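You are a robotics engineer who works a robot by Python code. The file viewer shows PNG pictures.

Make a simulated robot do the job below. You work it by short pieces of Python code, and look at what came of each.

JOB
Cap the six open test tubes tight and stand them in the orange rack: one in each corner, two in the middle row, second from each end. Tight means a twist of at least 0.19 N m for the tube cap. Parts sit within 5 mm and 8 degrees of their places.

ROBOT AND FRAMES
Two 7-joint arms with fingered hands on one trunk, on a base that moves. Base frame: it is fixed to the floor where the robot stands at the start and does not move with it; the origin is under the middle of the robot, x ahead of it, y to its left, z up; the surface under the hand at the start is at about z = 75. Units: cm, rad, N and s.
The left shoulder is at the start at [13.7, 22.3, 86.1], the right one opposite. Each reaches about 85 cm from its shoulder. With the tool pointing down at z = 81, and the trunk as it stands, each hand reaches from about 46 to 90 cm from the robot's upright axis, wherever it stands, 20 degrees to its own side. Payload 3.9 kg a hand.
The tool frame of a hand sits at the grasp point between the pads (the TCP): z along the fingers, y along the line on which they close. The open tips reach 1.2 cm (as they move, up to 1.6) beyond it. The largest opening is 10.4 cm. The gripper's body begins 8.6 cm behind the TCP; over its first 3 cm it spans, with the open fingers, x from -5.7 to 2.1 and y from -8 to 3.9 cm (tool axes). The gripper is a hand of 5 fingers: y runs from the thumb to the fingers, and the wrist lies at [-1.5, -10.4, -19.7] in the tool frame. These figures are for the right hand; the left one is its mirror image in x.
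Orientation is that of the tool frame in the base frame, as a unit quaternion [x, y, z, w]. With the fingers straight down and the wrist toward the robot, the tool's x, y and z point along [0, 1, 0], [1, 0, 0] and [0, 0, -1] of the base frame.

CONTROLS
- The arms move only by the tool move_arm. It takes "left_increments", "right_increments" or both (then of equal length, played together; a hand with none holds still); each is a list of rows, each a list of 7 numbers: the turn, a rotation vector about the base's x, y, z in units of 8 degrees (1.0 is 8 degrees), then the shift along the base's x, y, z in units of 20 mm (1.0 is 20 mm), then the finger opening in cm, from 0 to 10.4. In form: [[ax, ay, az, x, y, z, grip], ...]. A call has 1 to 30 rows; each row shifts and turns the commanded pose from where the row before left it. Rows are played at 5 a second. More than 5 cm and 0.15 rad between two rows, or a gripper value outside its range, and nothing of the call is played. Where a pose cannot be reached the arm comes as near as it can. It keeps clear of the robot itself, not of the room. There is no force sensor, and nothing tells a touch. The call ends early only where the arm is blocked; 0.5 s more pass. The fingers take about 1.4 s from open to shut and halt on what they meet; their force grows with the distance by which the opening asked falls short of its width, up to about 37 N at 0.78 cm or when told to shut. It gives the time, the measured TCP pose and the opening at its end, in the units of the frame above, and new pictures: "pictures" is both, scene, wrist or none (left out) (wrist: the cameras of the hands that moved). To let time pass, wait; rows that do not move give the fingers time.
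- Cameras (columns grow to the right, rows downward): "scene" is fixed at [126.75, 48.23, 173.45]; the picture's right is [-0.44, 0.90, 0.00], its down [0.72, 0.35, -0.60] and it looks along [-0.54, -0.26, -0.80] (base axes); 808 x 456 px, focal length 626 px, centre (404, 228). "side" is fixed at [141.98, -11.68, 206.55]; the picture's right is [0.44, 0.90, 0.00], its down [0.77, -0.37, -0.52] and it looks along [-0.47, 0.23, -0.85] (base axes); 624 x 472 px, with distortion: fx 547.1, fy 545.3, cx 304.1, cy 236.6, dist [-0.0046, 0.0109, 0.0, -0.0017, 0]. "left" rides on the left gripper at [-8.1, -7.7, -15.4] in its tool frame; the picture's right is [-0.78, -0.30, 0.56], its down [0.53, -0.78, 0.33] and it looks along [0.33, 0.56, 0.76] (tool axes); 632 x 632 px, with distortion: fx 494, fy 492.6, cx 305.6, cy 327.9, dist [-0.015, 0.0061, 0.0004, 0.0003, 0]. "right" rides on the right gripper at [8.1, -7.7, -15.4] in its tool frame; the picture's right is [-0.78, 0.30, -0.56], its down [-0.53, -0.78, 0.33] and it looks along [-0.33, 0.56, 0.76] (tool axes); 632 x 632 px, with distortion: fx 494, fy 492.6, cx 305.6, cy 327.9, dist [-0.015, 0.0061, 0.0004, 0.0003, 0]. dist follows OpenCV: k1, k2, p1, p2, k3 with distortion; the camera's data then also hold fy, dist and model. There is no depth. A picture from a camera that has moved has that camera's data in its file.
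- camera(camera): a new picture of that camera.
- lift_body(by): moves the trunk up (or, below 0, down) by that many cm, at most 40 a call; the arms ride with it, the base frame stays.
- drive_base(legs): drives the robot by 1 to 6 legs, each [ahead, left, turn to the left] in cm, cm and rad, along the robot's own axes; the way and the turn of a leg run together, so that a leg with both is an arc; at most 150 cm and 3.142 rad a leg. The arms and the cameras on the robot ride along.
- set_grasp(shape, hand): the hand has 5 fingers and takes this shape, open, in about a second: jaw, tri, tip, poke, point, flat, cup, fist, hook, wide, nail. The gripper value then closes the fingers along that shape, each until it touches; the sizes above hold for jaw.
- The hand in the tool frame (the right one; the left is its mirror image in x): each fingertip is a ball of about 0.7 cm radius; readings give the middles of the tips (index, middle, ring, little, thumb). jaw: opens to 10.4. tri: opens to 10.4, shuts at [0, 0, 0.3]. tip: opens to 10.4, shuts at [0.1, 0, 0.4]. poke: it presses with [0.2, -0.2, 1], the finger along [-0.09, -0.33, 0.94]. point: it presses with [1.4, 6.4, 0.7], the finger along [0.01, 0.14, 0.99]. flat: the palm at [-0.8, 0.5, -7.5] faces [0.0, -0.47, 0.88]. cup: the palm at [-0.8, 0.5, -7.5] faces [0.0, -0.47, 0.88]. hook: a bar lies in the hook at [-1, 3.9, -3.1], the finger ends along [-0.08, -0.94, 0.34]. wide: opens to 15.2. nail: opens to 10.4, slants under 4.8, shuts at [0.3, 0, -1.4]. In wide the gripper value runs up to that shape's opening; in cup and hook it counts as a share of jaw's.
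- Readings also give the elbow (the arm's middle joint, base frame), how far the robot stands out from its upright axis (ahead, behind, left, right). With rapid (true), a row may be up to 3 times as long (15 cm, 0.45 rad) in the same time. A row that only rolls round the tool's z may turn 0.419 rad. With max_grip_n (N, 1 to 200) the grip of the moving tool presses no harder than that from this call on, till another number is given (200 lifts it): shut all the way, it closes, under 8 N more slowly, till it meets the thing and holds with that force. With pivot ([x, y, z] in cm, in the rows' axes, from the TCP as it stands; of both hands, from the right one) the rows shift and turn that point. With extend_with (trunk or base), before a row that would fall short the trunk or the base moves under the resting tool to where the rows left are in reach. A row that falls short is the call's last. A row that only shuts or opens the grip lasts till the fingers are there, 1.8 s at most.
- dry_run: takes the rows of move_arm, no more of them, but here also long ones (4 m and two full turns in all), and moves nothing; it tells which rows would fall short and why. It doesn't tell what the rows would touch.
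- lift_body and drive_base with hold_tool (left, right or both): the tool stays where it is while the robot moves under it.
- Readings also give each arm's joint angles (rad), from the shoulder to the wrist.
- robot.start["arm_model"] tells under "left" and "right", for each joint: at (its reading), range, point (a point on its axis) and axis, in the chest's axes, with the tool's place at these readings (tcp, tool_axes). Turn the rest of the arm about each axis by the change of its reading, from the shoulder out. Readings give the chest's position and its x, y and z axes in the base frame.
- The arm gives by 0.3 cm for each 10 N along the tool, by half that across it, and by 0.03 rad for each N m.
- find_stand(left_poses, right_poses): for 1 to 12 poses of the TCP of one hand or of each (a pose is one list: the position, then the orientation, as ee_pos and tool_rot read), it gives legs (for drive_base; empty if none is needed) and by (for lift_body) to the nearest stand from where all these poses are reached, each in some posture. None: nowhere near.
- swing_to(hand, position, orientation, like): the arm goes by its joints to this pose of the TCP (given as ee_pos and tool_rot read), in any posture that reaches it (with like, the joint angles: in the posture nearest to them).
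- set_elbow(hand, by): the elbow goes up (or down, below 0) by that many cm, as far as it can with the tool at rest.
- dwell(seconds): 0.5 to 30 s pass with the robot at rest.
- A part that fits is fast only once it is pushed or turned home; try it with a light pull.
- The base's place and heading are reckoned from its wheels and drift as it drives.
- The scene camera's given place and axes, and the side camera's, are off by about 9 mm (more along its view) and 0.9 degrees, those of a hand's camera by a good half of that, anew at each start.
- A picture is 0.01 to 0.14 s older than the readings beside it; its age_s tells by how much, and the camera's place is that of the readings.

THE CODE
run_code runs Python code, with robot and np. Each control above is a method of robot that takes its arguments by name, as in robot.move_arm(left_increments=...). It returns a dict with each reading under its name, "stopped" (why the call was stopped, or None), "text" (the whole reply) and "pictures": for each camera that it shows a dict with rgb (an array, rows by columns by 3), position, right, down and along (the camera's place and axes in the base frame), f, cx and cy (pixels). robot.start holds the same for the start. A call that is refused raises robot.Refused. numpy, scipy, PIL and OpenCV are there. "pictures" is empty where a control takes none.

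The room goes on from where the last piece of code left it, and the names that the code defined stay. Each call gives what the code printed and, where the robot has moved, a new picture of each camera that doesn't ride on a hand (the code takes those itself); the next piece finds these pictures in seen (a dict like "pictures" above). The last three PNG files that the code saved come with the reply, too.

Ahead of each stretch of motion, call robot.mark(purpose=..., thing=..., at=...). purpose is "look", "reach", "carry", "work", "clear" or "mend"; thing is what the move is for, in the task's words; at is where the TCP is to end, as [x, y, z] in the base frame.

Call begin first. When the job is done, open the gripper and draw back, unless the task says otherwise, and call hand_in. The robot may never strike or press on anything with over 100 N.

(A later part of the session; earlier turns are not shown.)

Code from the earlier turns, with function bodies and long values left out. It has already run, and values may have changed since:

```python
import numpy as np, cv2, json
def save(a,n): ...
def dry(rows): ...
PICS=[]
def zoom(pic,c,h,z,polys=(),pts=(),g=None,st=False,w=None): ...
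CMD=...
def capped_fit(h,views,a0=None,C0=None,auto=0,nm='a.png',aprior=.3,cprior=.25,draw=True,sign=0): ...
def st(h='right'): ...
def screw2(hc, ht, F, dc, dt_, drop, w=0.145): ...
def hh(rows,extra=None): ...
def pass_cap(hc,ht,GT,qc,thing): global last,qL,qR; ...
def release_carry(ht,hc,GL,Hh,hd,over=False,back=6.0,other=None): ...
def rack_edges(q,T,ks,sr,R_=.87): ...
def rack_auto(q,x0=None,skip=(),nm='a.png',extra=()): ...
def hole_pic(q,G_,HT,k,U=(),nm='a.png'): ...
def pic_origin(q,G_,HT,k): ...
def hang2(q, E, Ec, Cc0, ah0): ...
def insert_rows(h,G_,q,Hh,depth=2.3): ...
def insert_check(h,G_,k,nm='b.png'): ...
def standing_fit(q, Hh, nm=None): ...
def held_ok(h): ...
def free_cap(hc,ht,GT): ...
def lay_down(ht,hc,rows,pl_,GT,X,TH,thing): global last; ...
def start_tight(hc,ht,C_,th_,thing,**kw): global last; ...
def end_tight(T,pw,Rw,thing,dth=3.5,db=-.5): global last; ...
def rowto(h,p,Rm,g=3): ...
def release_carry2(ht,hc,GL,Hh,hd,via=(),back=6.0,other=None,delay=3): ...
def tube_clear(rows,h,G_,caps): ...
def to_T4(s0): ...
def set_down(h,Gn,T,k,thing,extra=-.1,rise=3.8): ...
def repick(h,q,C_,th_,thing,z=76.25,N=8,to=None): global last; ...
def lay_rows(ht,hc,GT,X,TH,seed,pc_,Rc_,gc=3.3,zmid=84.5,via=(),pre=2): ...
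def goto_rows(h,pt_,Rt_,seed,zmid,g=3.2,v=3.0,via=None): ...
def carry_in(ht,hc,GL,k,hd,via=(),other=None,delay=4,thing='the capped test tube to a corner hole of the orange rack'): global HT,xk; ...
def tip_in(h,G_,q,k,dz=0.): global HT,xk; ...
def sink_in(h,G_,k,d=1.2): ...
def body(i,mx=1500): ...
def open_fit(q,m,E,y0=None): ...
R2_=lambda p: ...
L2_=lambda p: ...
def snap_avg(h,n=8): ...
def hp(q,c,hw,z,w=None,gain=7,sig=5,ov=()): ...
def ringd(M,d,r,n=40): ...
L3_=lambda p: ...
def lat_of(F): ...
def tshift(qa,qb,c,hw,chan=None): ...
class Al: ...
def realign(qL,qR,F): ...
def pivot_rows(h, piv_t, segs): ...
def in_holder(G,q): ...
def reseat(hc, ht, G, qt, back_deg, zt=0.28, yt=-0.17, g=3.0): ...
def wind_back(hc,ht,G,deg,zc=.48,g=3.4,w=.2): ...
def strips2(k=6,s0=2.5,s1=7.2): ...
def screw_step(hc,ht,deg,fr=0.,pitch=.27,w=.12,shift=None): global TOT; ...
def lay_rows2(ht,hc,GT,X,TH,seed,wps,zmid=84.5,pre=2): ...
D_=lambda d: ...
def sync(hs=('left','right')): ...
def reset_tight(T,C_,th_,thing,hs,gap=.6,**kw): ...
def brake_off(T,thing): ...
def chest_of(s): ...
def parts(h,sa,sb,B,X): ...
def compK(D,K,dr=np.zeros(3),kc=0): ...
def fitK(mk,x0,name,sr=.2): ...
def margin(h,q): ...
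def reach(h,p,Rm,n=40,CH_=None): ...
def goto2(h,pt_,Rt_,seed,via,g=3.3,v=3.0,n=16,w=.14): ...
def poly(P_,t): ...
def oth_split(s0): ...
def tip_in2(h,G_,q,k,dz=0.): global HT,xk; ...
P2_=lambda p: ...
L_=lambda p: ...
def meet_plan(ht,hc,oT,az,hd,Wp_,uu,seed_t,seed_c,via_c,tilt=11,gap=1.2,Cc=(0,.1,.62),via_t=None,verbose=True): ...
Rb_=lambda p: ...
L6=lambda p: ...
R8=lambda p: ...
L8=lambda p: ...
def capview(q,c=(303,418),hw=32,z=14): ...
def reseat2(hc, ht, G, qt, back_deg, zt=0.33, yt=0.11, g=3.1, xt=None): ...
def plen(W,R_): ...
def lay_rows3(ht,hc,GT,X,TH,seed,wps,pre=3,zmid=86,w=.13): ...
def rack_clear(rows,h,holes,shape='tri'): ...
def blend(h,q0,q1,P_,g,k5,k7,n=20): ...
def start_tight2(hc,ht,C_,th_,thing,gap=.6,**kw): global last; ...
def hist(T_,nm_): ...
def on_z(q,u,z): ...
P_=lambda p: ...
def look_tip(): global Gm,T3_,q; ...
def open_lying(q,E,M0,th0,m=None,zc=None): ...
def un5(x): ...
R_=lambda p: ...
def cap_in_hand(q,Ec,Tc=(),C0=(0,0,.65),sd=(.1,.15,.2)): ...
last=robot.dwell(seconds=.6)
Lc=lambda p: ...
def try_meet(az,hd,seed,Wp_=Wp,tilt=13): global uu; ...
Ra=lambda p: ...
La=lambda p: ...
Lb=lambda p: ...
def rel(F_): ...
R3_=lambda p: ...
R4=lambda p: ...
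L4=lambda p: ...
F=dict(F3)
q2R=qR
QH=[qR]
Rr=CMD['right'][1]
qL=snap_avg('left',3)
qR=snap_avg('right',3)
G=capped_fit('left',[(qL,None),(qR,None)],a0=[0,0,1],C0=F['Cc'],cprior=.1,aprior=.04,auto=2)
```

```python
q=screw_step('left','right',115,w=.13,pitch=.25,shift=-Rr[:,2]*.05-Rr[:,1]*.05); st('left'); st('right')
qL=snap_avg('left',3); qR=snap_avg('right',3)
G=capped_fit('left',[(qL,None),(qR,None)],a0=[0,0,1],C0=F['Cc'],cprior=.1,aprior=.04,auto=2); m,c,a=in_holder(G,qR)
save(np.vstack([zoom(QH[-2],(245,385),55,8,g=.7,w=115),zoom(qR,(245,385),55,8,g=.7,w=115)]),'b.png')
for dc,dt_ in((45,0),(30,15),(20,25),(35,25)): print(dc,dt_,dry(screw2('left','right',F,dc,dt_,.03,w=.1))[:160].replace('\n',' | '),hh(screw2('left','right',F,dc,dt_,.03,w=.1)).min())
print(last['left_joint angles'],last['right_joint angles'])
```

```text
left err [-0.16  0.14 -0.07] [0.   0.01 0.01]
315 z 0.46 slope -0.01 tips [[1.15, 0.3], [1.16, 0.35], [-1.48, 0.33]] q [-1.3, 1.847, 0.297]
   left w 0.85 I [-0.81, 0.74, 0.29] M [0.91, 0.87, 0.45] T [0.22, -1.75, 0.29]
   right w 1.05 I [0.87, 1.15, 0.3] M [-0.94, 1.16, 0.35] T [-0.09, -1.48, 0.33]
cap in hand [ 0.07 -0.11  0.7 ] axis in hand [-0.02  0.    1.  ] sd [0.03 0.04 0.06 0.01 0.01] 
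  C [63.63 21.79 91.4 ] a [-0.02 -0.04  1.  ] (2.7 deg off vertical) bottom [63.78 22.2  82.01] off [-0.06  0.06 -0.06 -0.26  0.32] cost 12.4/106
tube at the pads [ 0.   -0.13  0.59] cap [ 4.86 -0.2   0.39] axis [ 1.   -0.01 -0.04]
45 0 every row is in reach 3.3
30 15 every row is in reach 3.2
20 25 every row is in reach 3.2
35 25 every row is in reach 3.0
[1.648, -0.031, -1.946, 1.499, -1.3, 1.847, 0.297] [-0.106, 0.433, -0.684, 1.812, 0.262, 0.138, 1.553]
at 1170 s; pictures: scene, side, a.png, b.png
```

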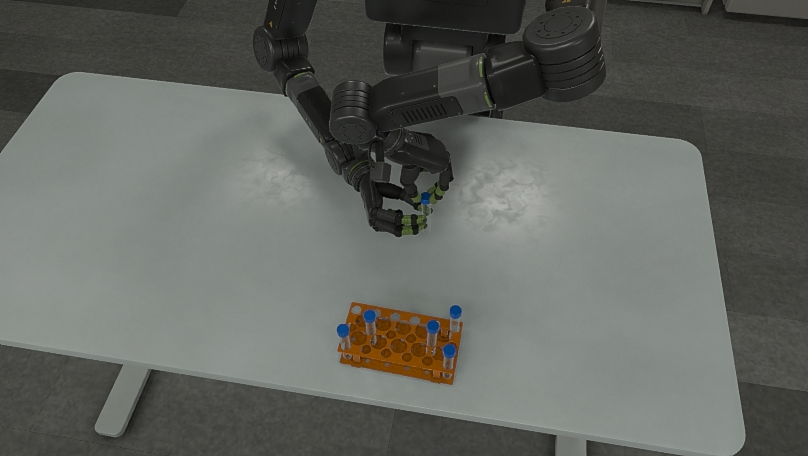

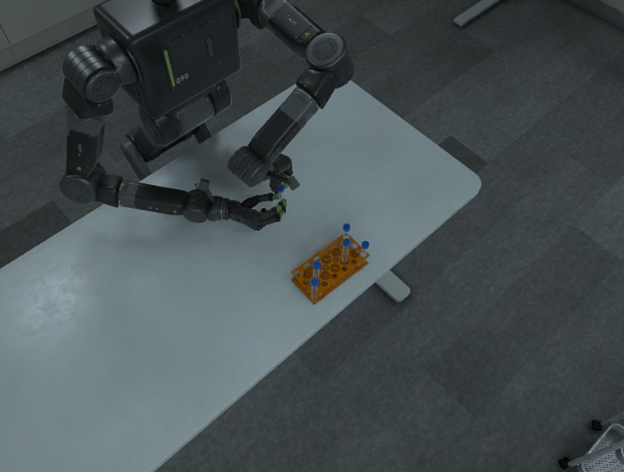

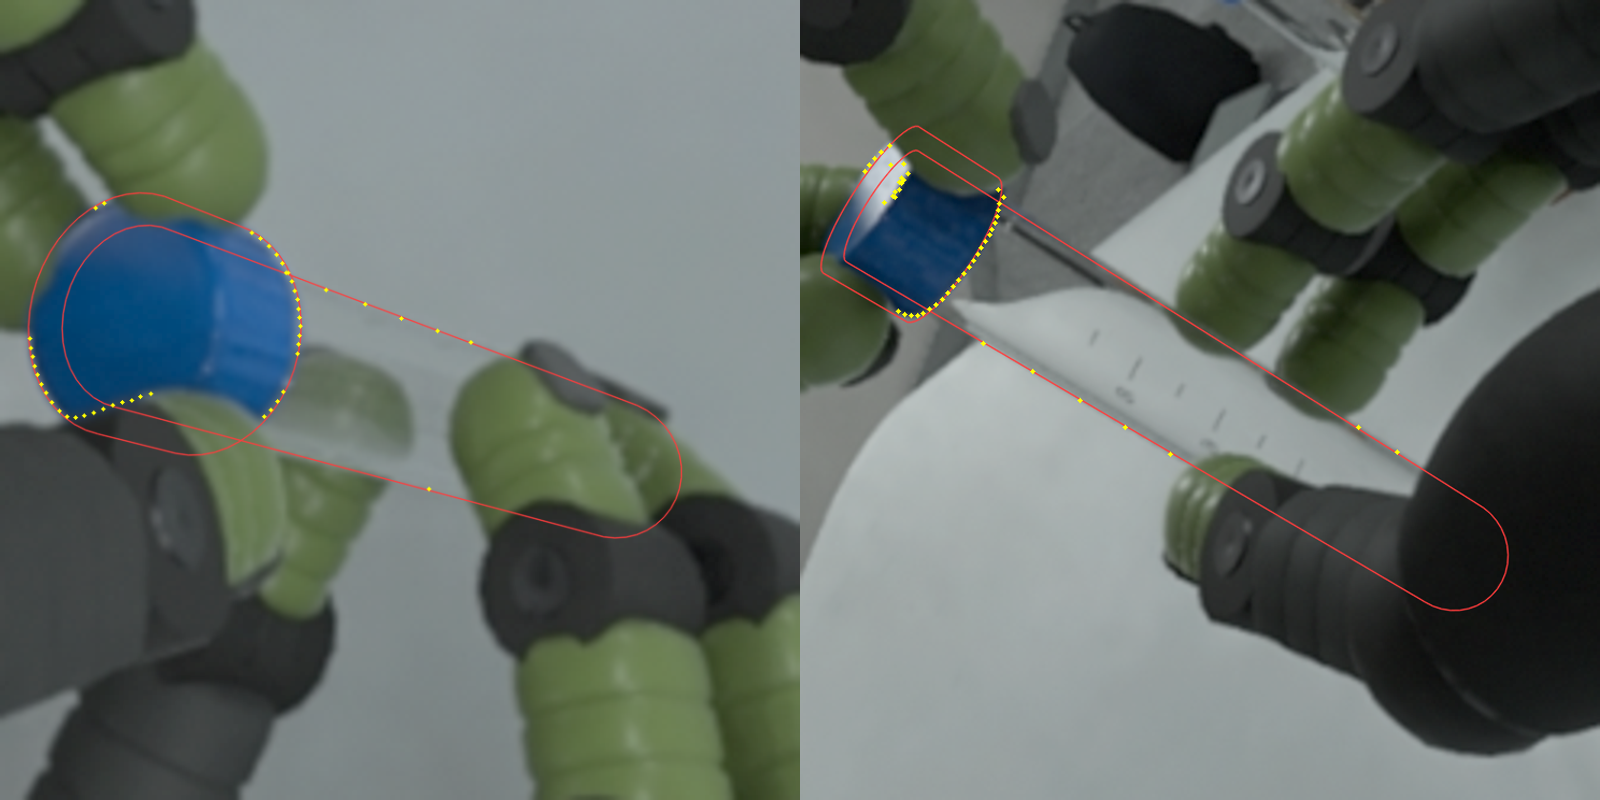

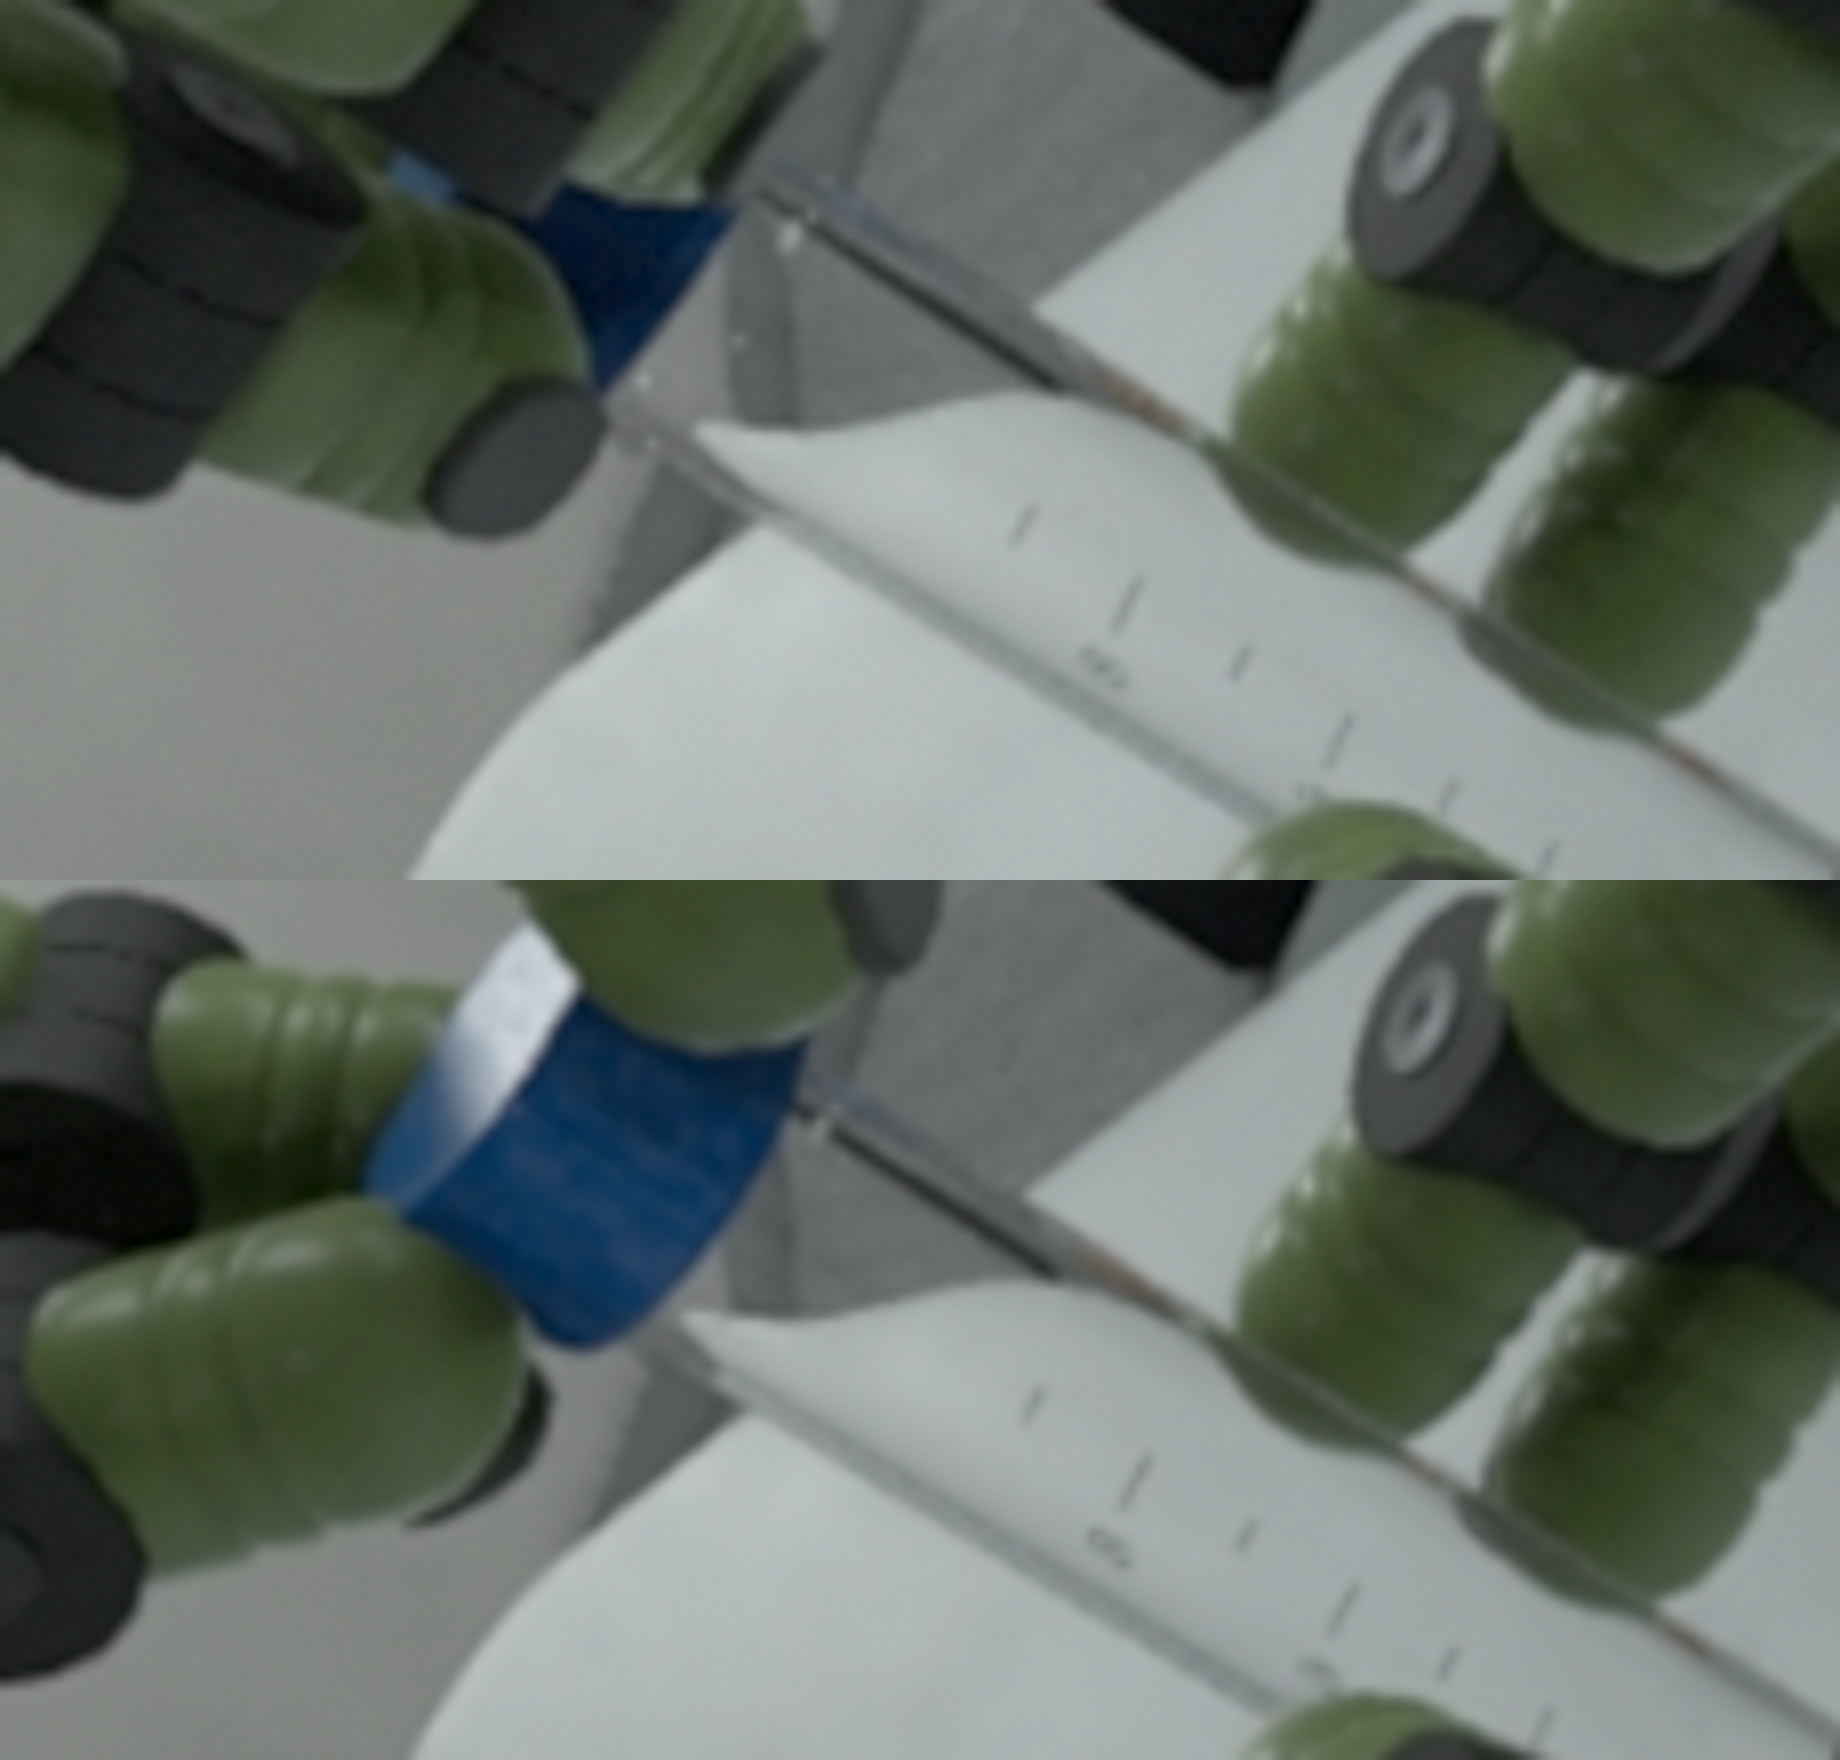

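```python
q=screw_step('left','right',22,w=.08,pitch=.25,shift=-Rr[:,2]*.06); st('left'); st('right')
qR0=qR; qL=snap_avg('left',3); qR=snap_avg('right',3)
G=capped_fit('left',[(qL,None),(qR,None)],a0=[0,0,1],C0=G['Cc'],cprior=.1,aprior=.04,auto=2); m,c,a=in_holder(G,qR)
save(np.vstack([zoom(qR0,(245,385),55,8,g=.7,w=115),zoom(qR,(245,385),55,8,g=.7,w=115)]),'b.png')
```

```text
left err [-0.01  0.18 -0.03] [0.01 0.   0.  ]
337 z 0.41 slope -0.05 tips [[1.15, 0.3], [1.16, 0.35], [-1.48, 0.33]] q [-1.51, 1.878, 0.066]
   left w 0.89 I [-0.78, 0.91, 0.42] M [0.91, 0.87, 0.45] T [0.12, -1.65, 0.28]
   right w 1.01 I [0.87, 1.15, 0.3] M [-0.94, 1.16, 0.35] T [-0.09, -1.48, 0.33]
cap in hand [ 0.05 -0.09  0.74] axis in hand [0.01 0.03 1.  ] sd [0.03 0.04 0.06 0.01 0.01] 
  C [63.8  21.73 91.41] a [ 0.   -0.05  1.  ] (3.1 deg off vertical) bottom [63.78 22.24 82.02] off [-0.    0.06  0.07 -0.2  -0.07] cost 8.0/96
tube at the pads [ 0.   -0.13  0.55] cap [ 4.86 -0.11  0.3 ] axis [ 1.    0.   -0.05]
at 1171 s; pictures: scene, side, a.png, b.png
```

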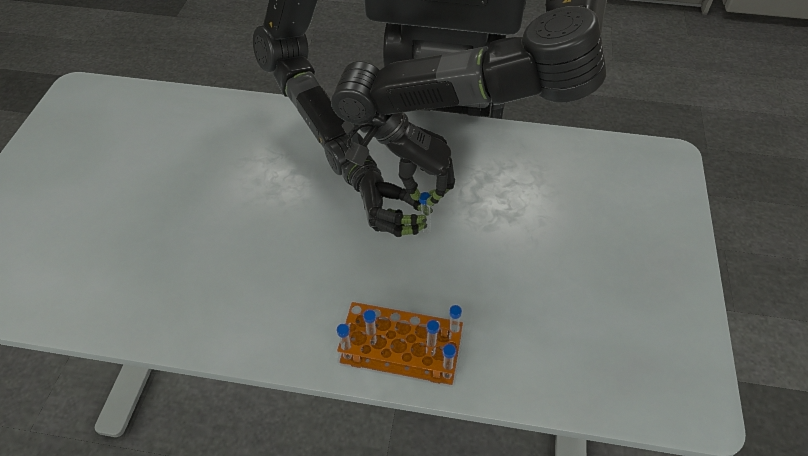

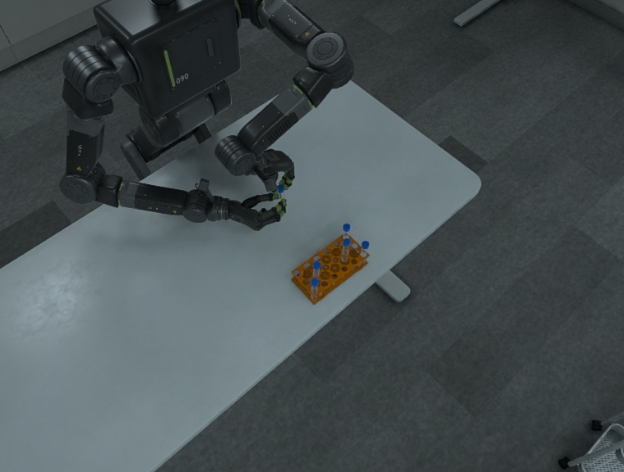

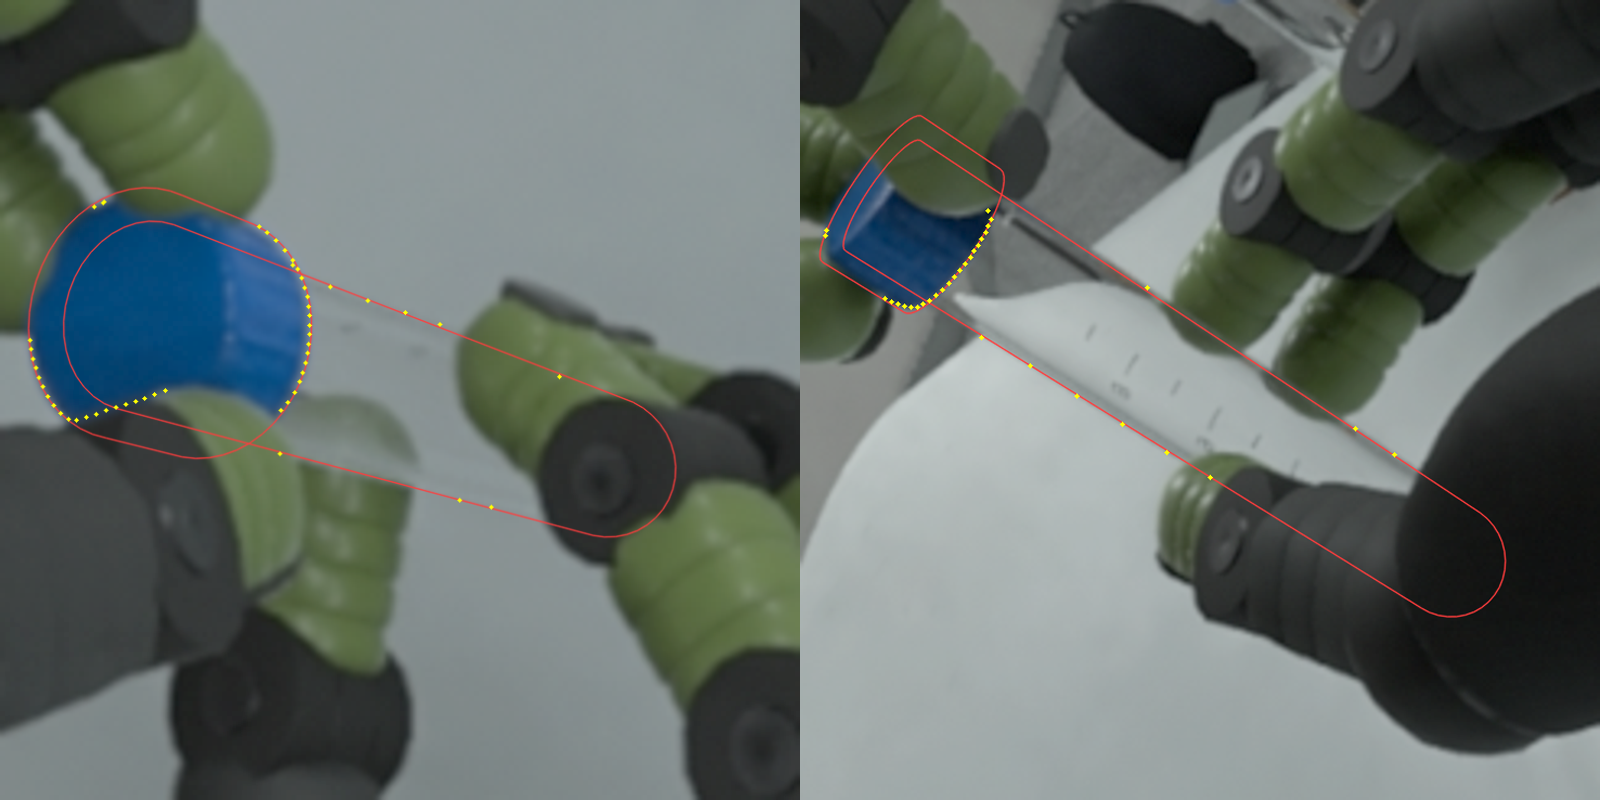

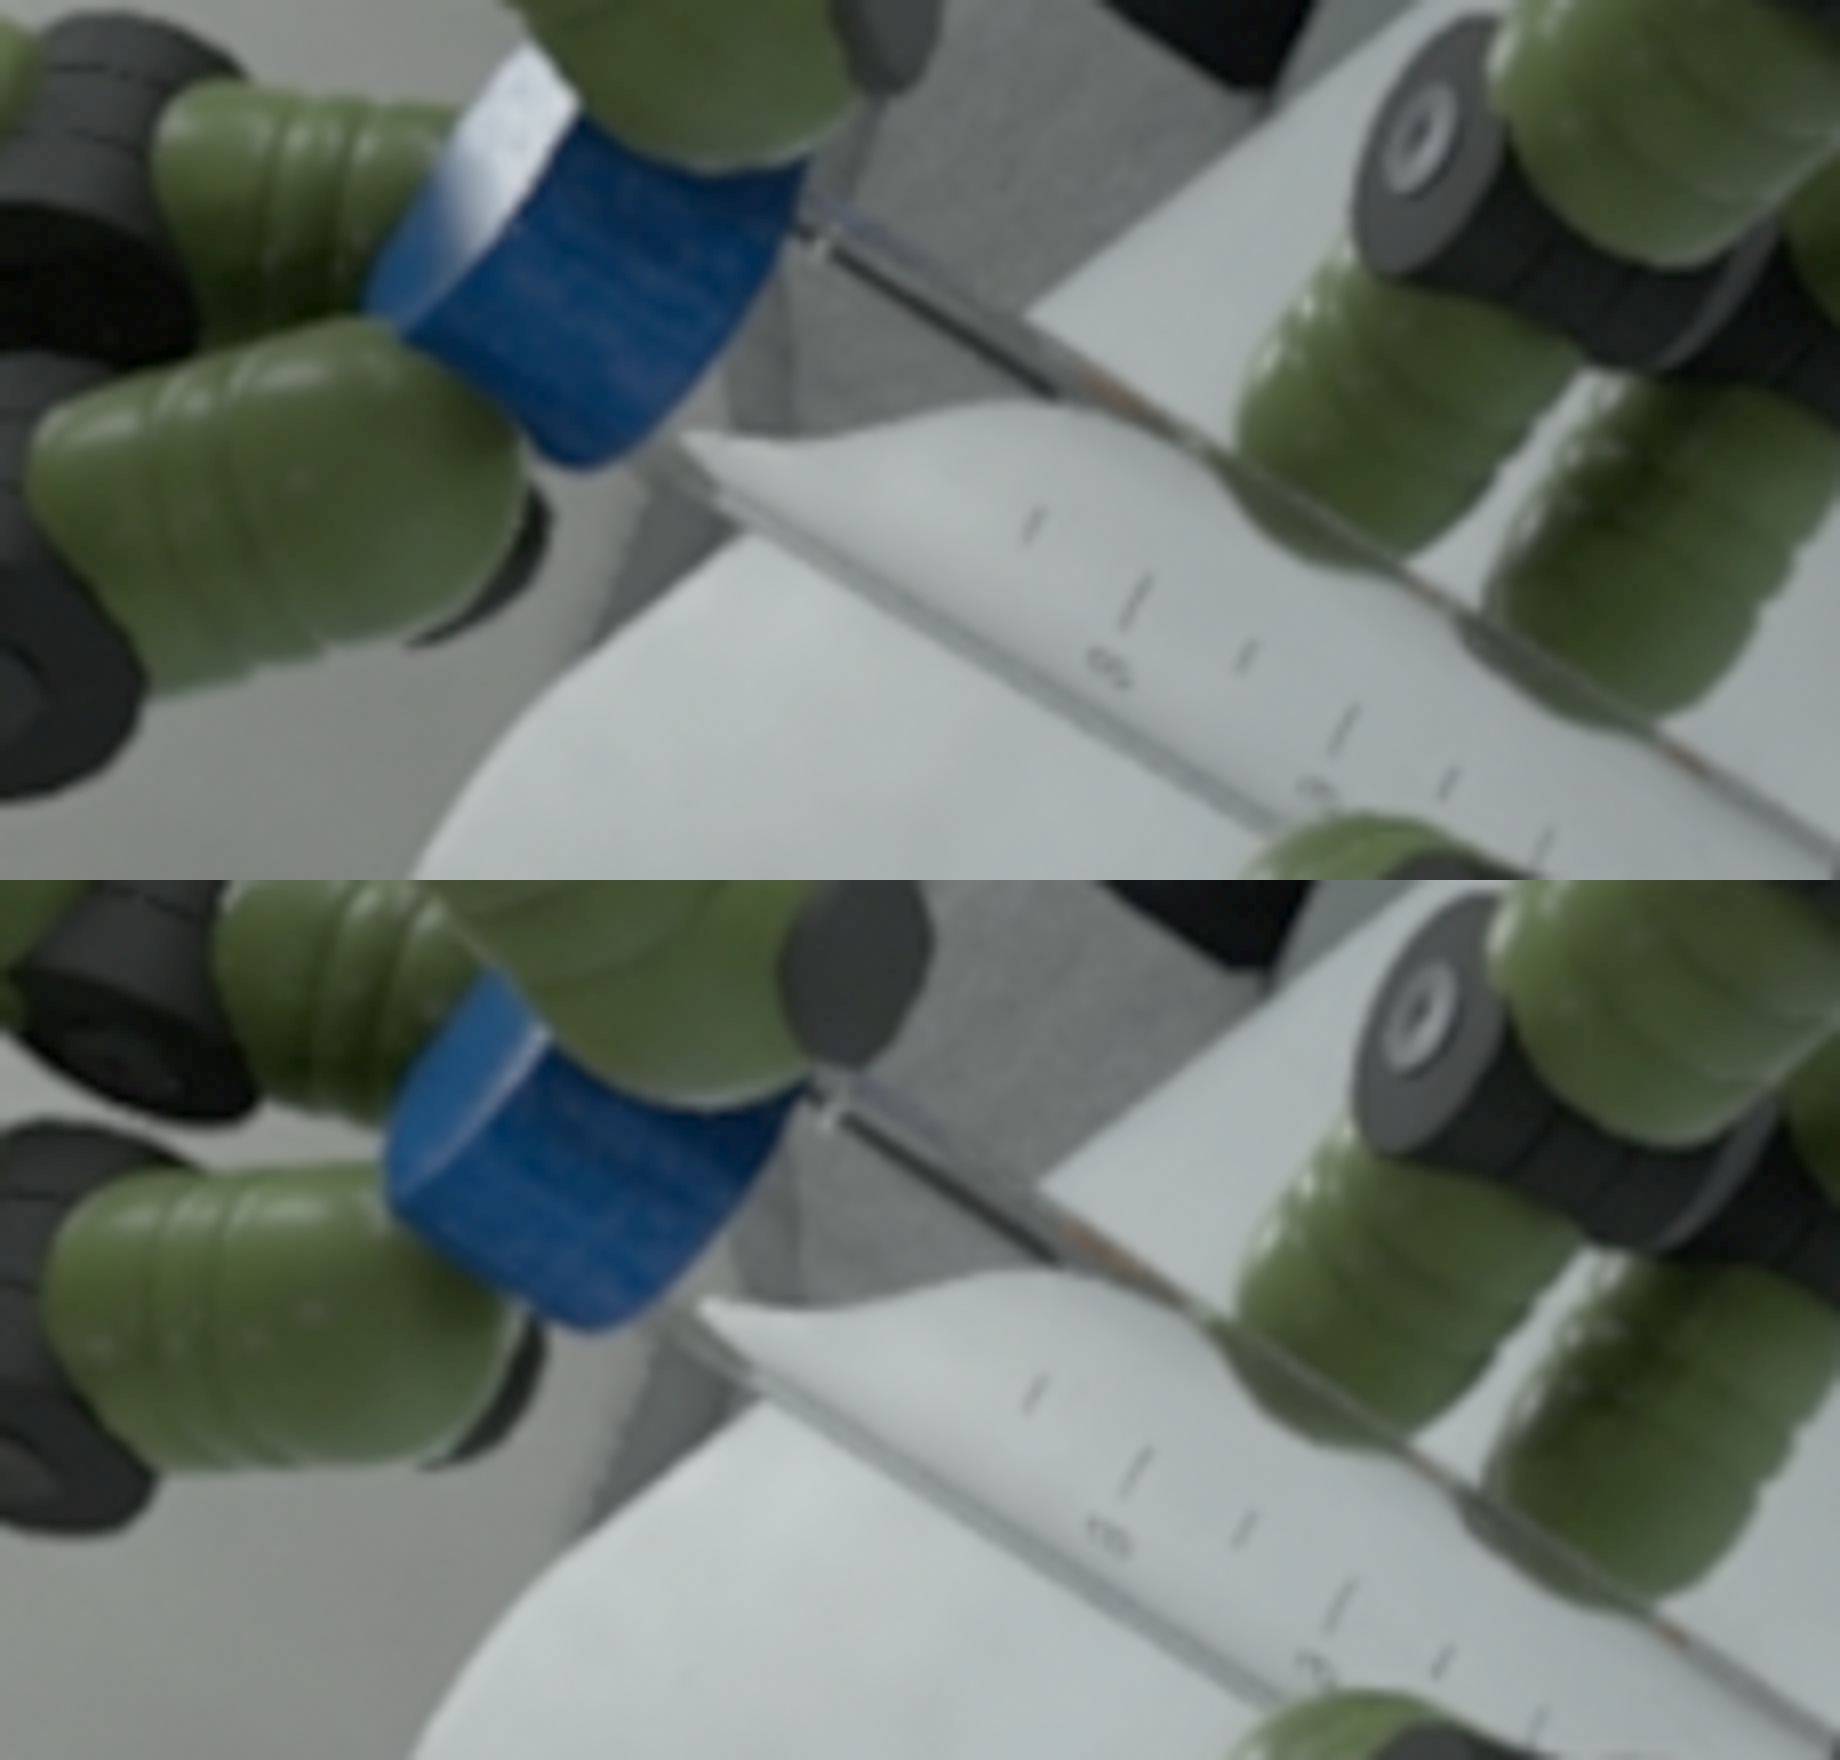

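```python
F['Mt']=np.array([4.9,-.13,.4])
print(dry(screw2('left','right',F,14,8,.02,w=.06))[:100])
q=screw_step('left','right',22,fr=.35,w=.06,pitch=.25); st('left'); st('right')
qR0=qR; qL=snap_avg('left',3); qR=snap_avg('right',3)
G=capped_fit('left',[(qL,None),(qR,None)],a0=[0,0,1],C0=G['Cc'],cprior=.1,aprior=.04,auto=2); m,c,a=in_holder(G,qR)
save(np.vstack([zoom(qR0,(245,385),55,8,g=.7,w=115),zoom(qR,(245,385),55,8,g=.7,w=115)]),'b.png')
```

```text
every row is in reach
   left err [-0.07  0.2  -0.01] [0.01 0.   0.  ]
   right err [ 0.01  0.08 -0.05] [-0.    0.01  0.  ]
359 z 0.41 slope -0.05 tips [[1.15, 0.3], [1.16, 0.35], [-1.53, 0.3]] q [-1.611, 1.817, -0.082]
   left w 0.88 I [-0.96, 0.83, 0.38] M [0.91, 0.87, 0.45] T [0.12, -1.65, 0.28]
   right w 1.09 I [0.87, 1.15, 0.3] M [-0.94, 1.16, 0.35] T [0.04, -1.53, 0.3]
cap in hand [ 0.03 -0.08  0.74] axis in hand [0.02 0.04 1.  ] sd [0.03 0.04 0.07 0.   0.  ] 
  C [63.63 21.83 91.4 ] a [ 0.   -0.06  1.  ] (3.6 deg off vertical) bottom [63.61 22.42 82.02] off [-0.16  0.08  0.04 -0.24 -0.3 ] cost 10.7/87
tube at the pads [ 0.   -0.07  0.71] cap [ 4.89 -0.1   0.4 ] axis [ 1.   -0.01 -0.06]
at 1173 s; pictures: scene, side, a.png, b.png
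```

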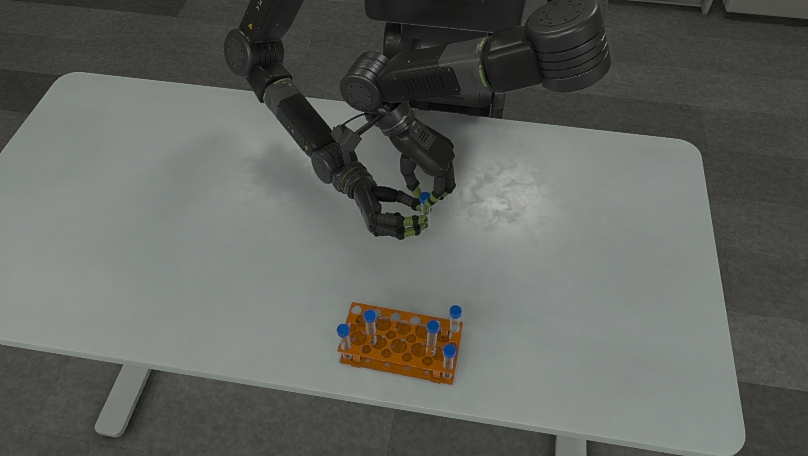

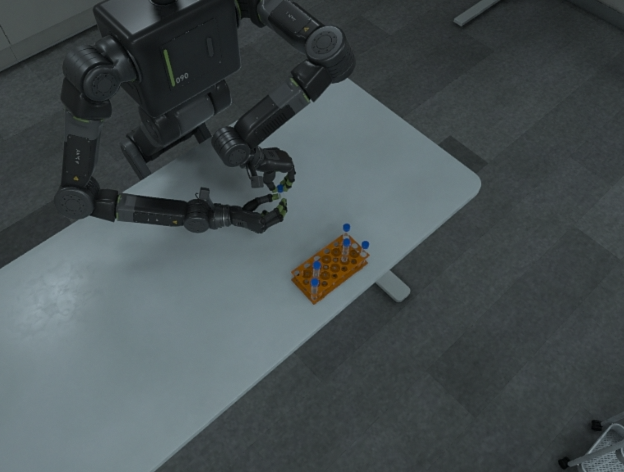

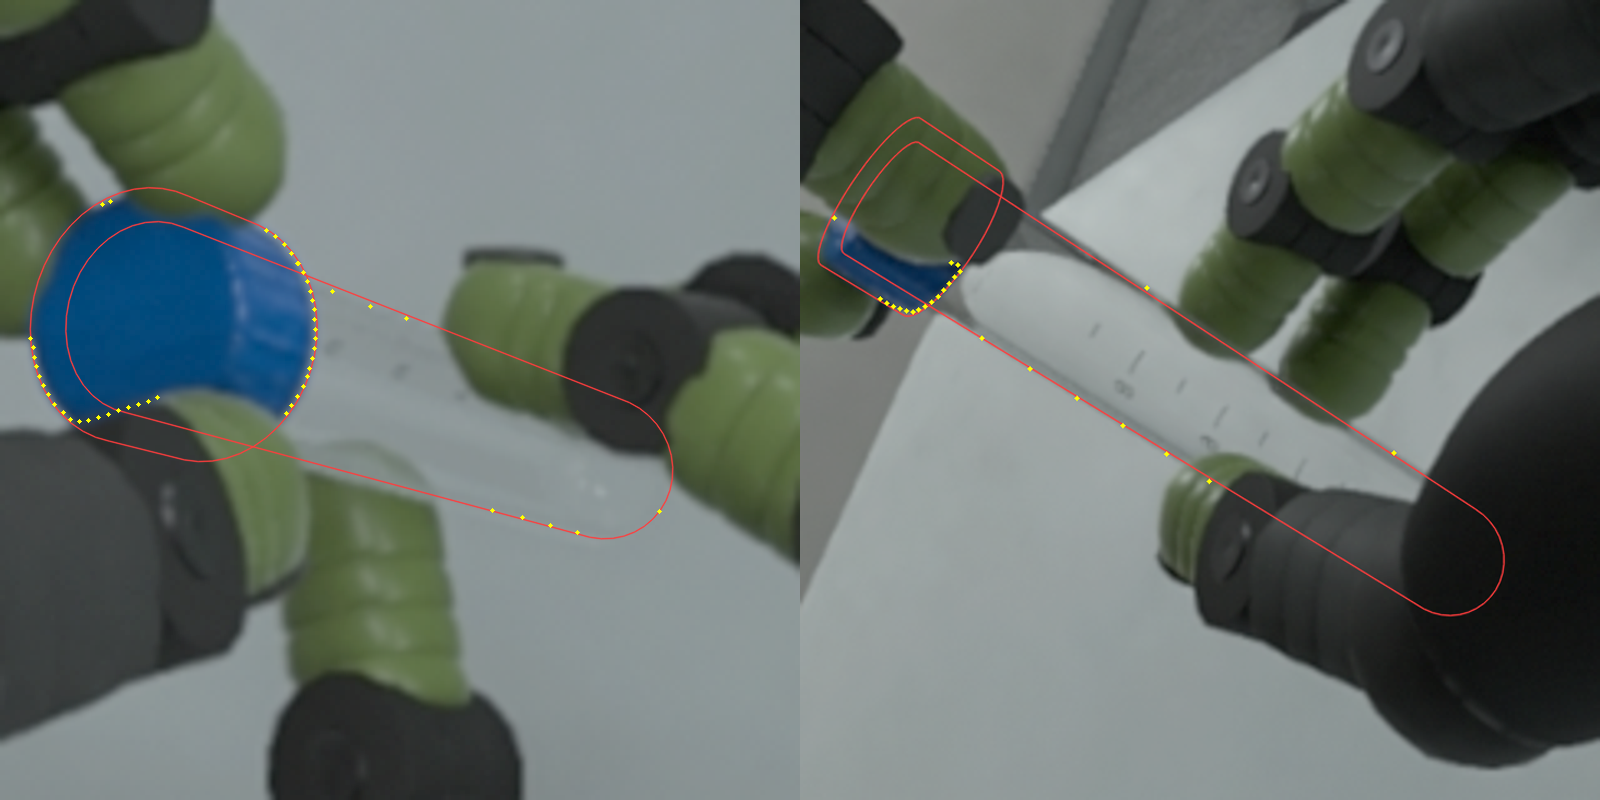

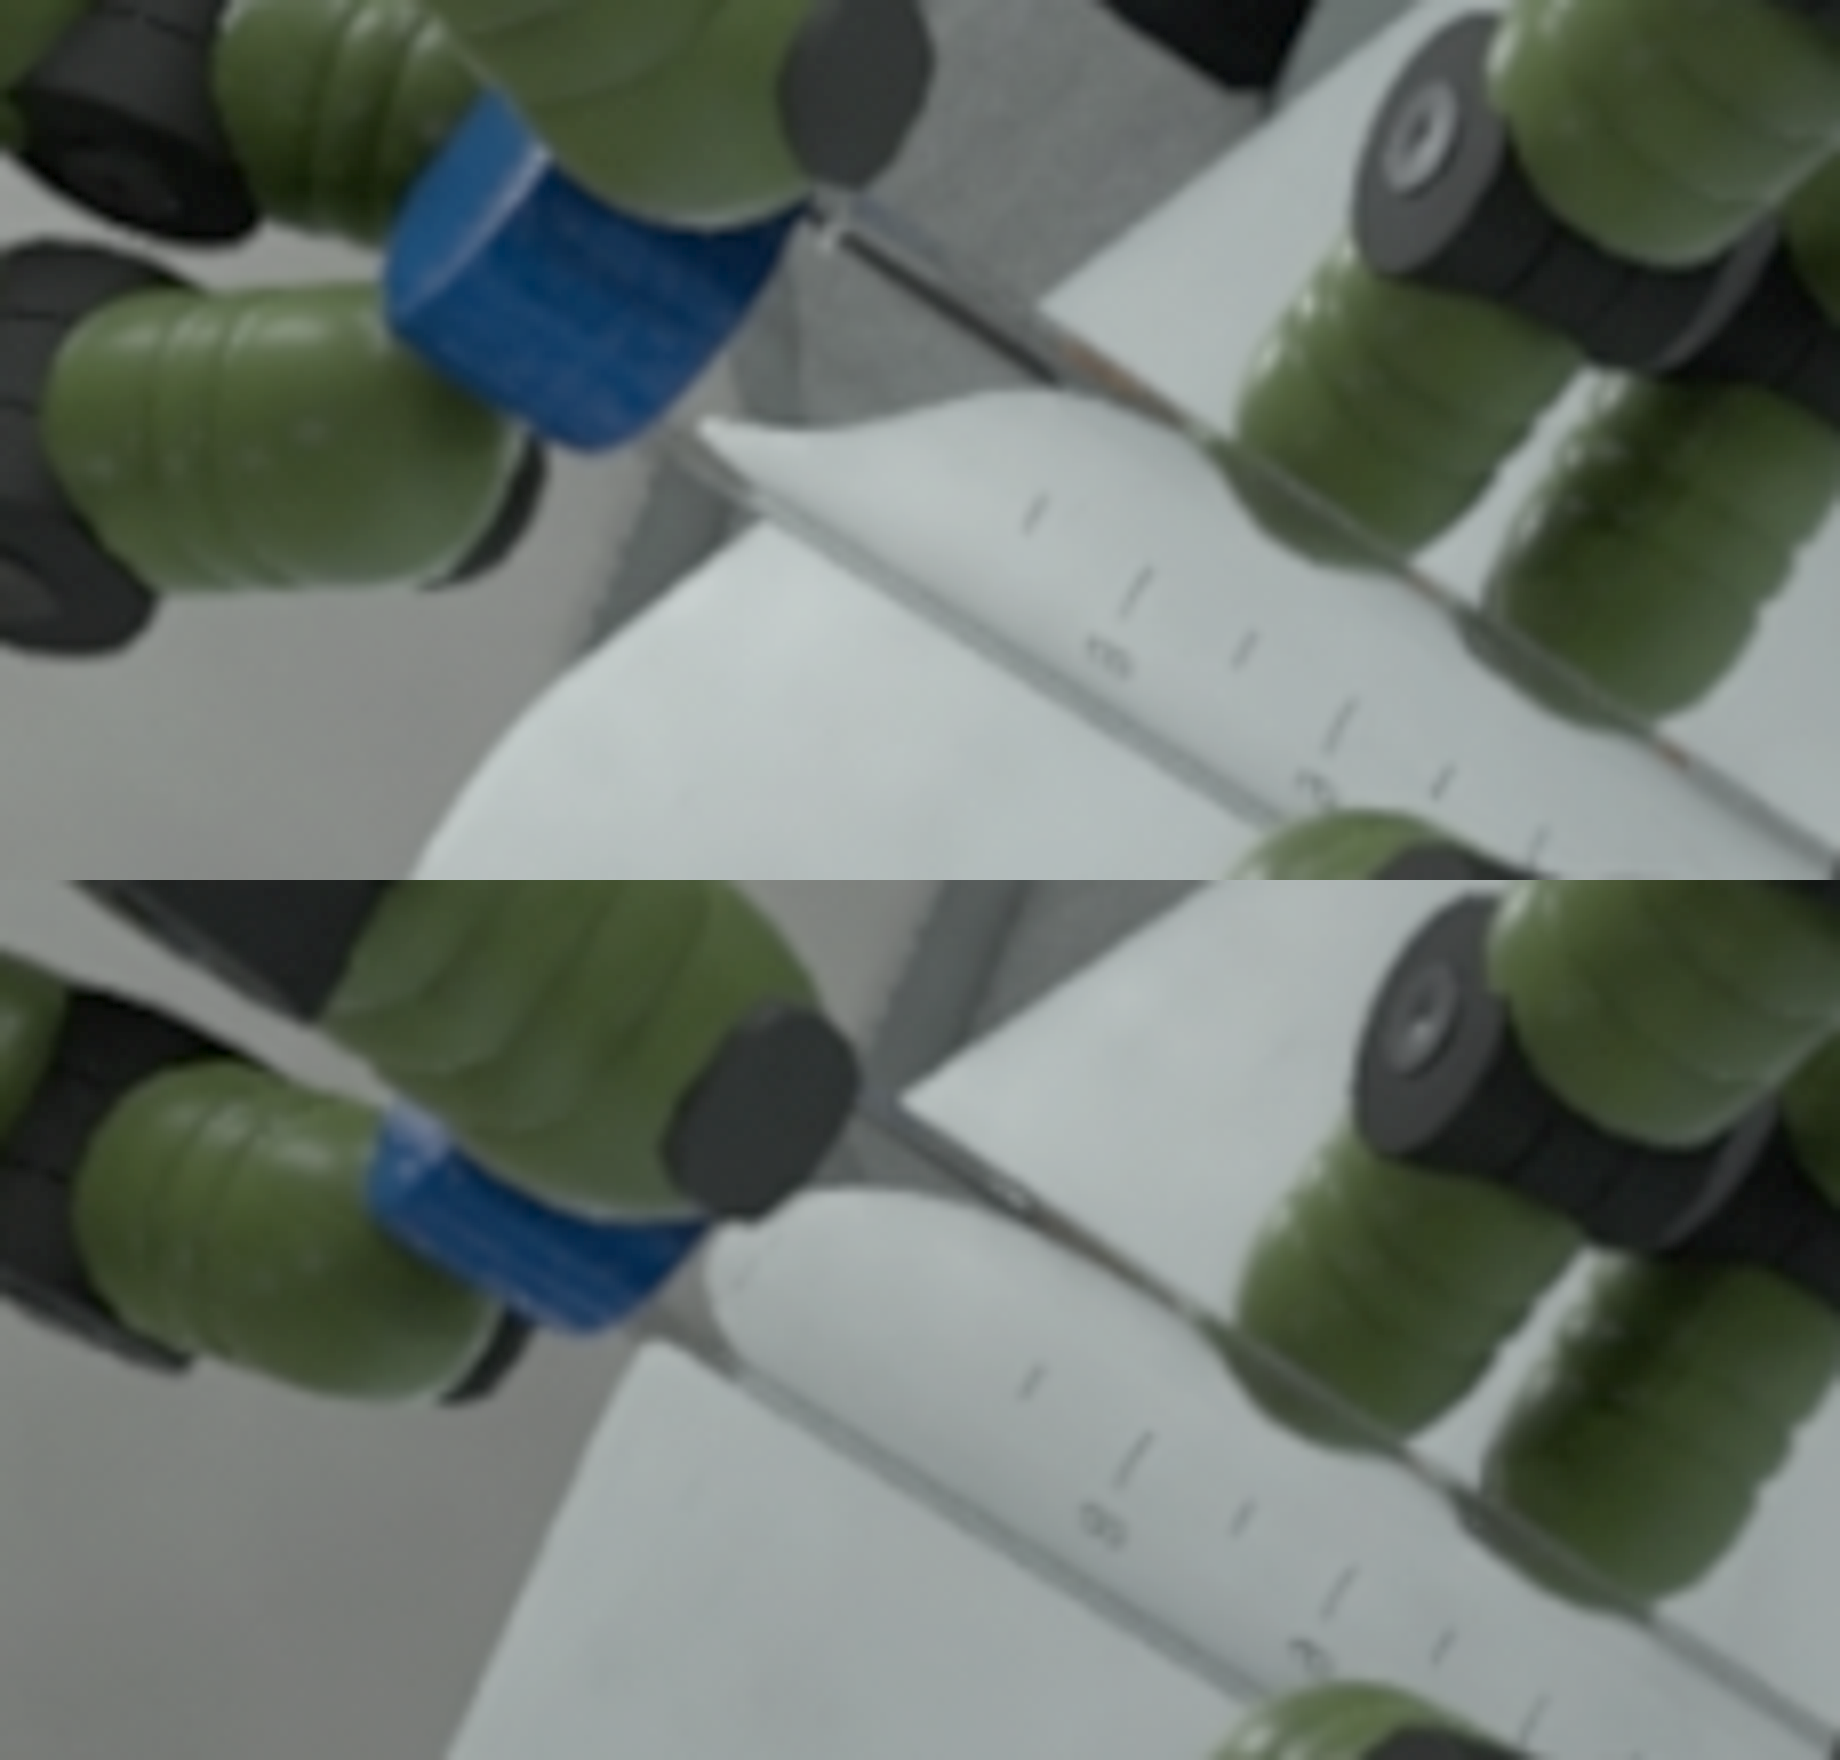

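```python
qR=snap_avg('right',8)
ks_=[k for k in range(955,975) if PICS[k]['name']=='right']; print([(k,round(PICS[k]['state']['time'])) for k in ks_])
save(np.vstack([zoom(qR,(240,385),50,9,g=.7,w=100,st=True),zoom(PICS[958],(240,375),50,9,g=.7,w=100,st=True)]),'a.png')
save(np.vstack([hp(PICS[k],(240,375),50,9,w=100,gain=4) for k in ks_[1:3]]),'b.png')
```

```text
[(957, 1080), (958, 1086), (959, 1090), (962, 1092), (964, 1094)]
at 1173 s; pictures: a.png, b.png
```

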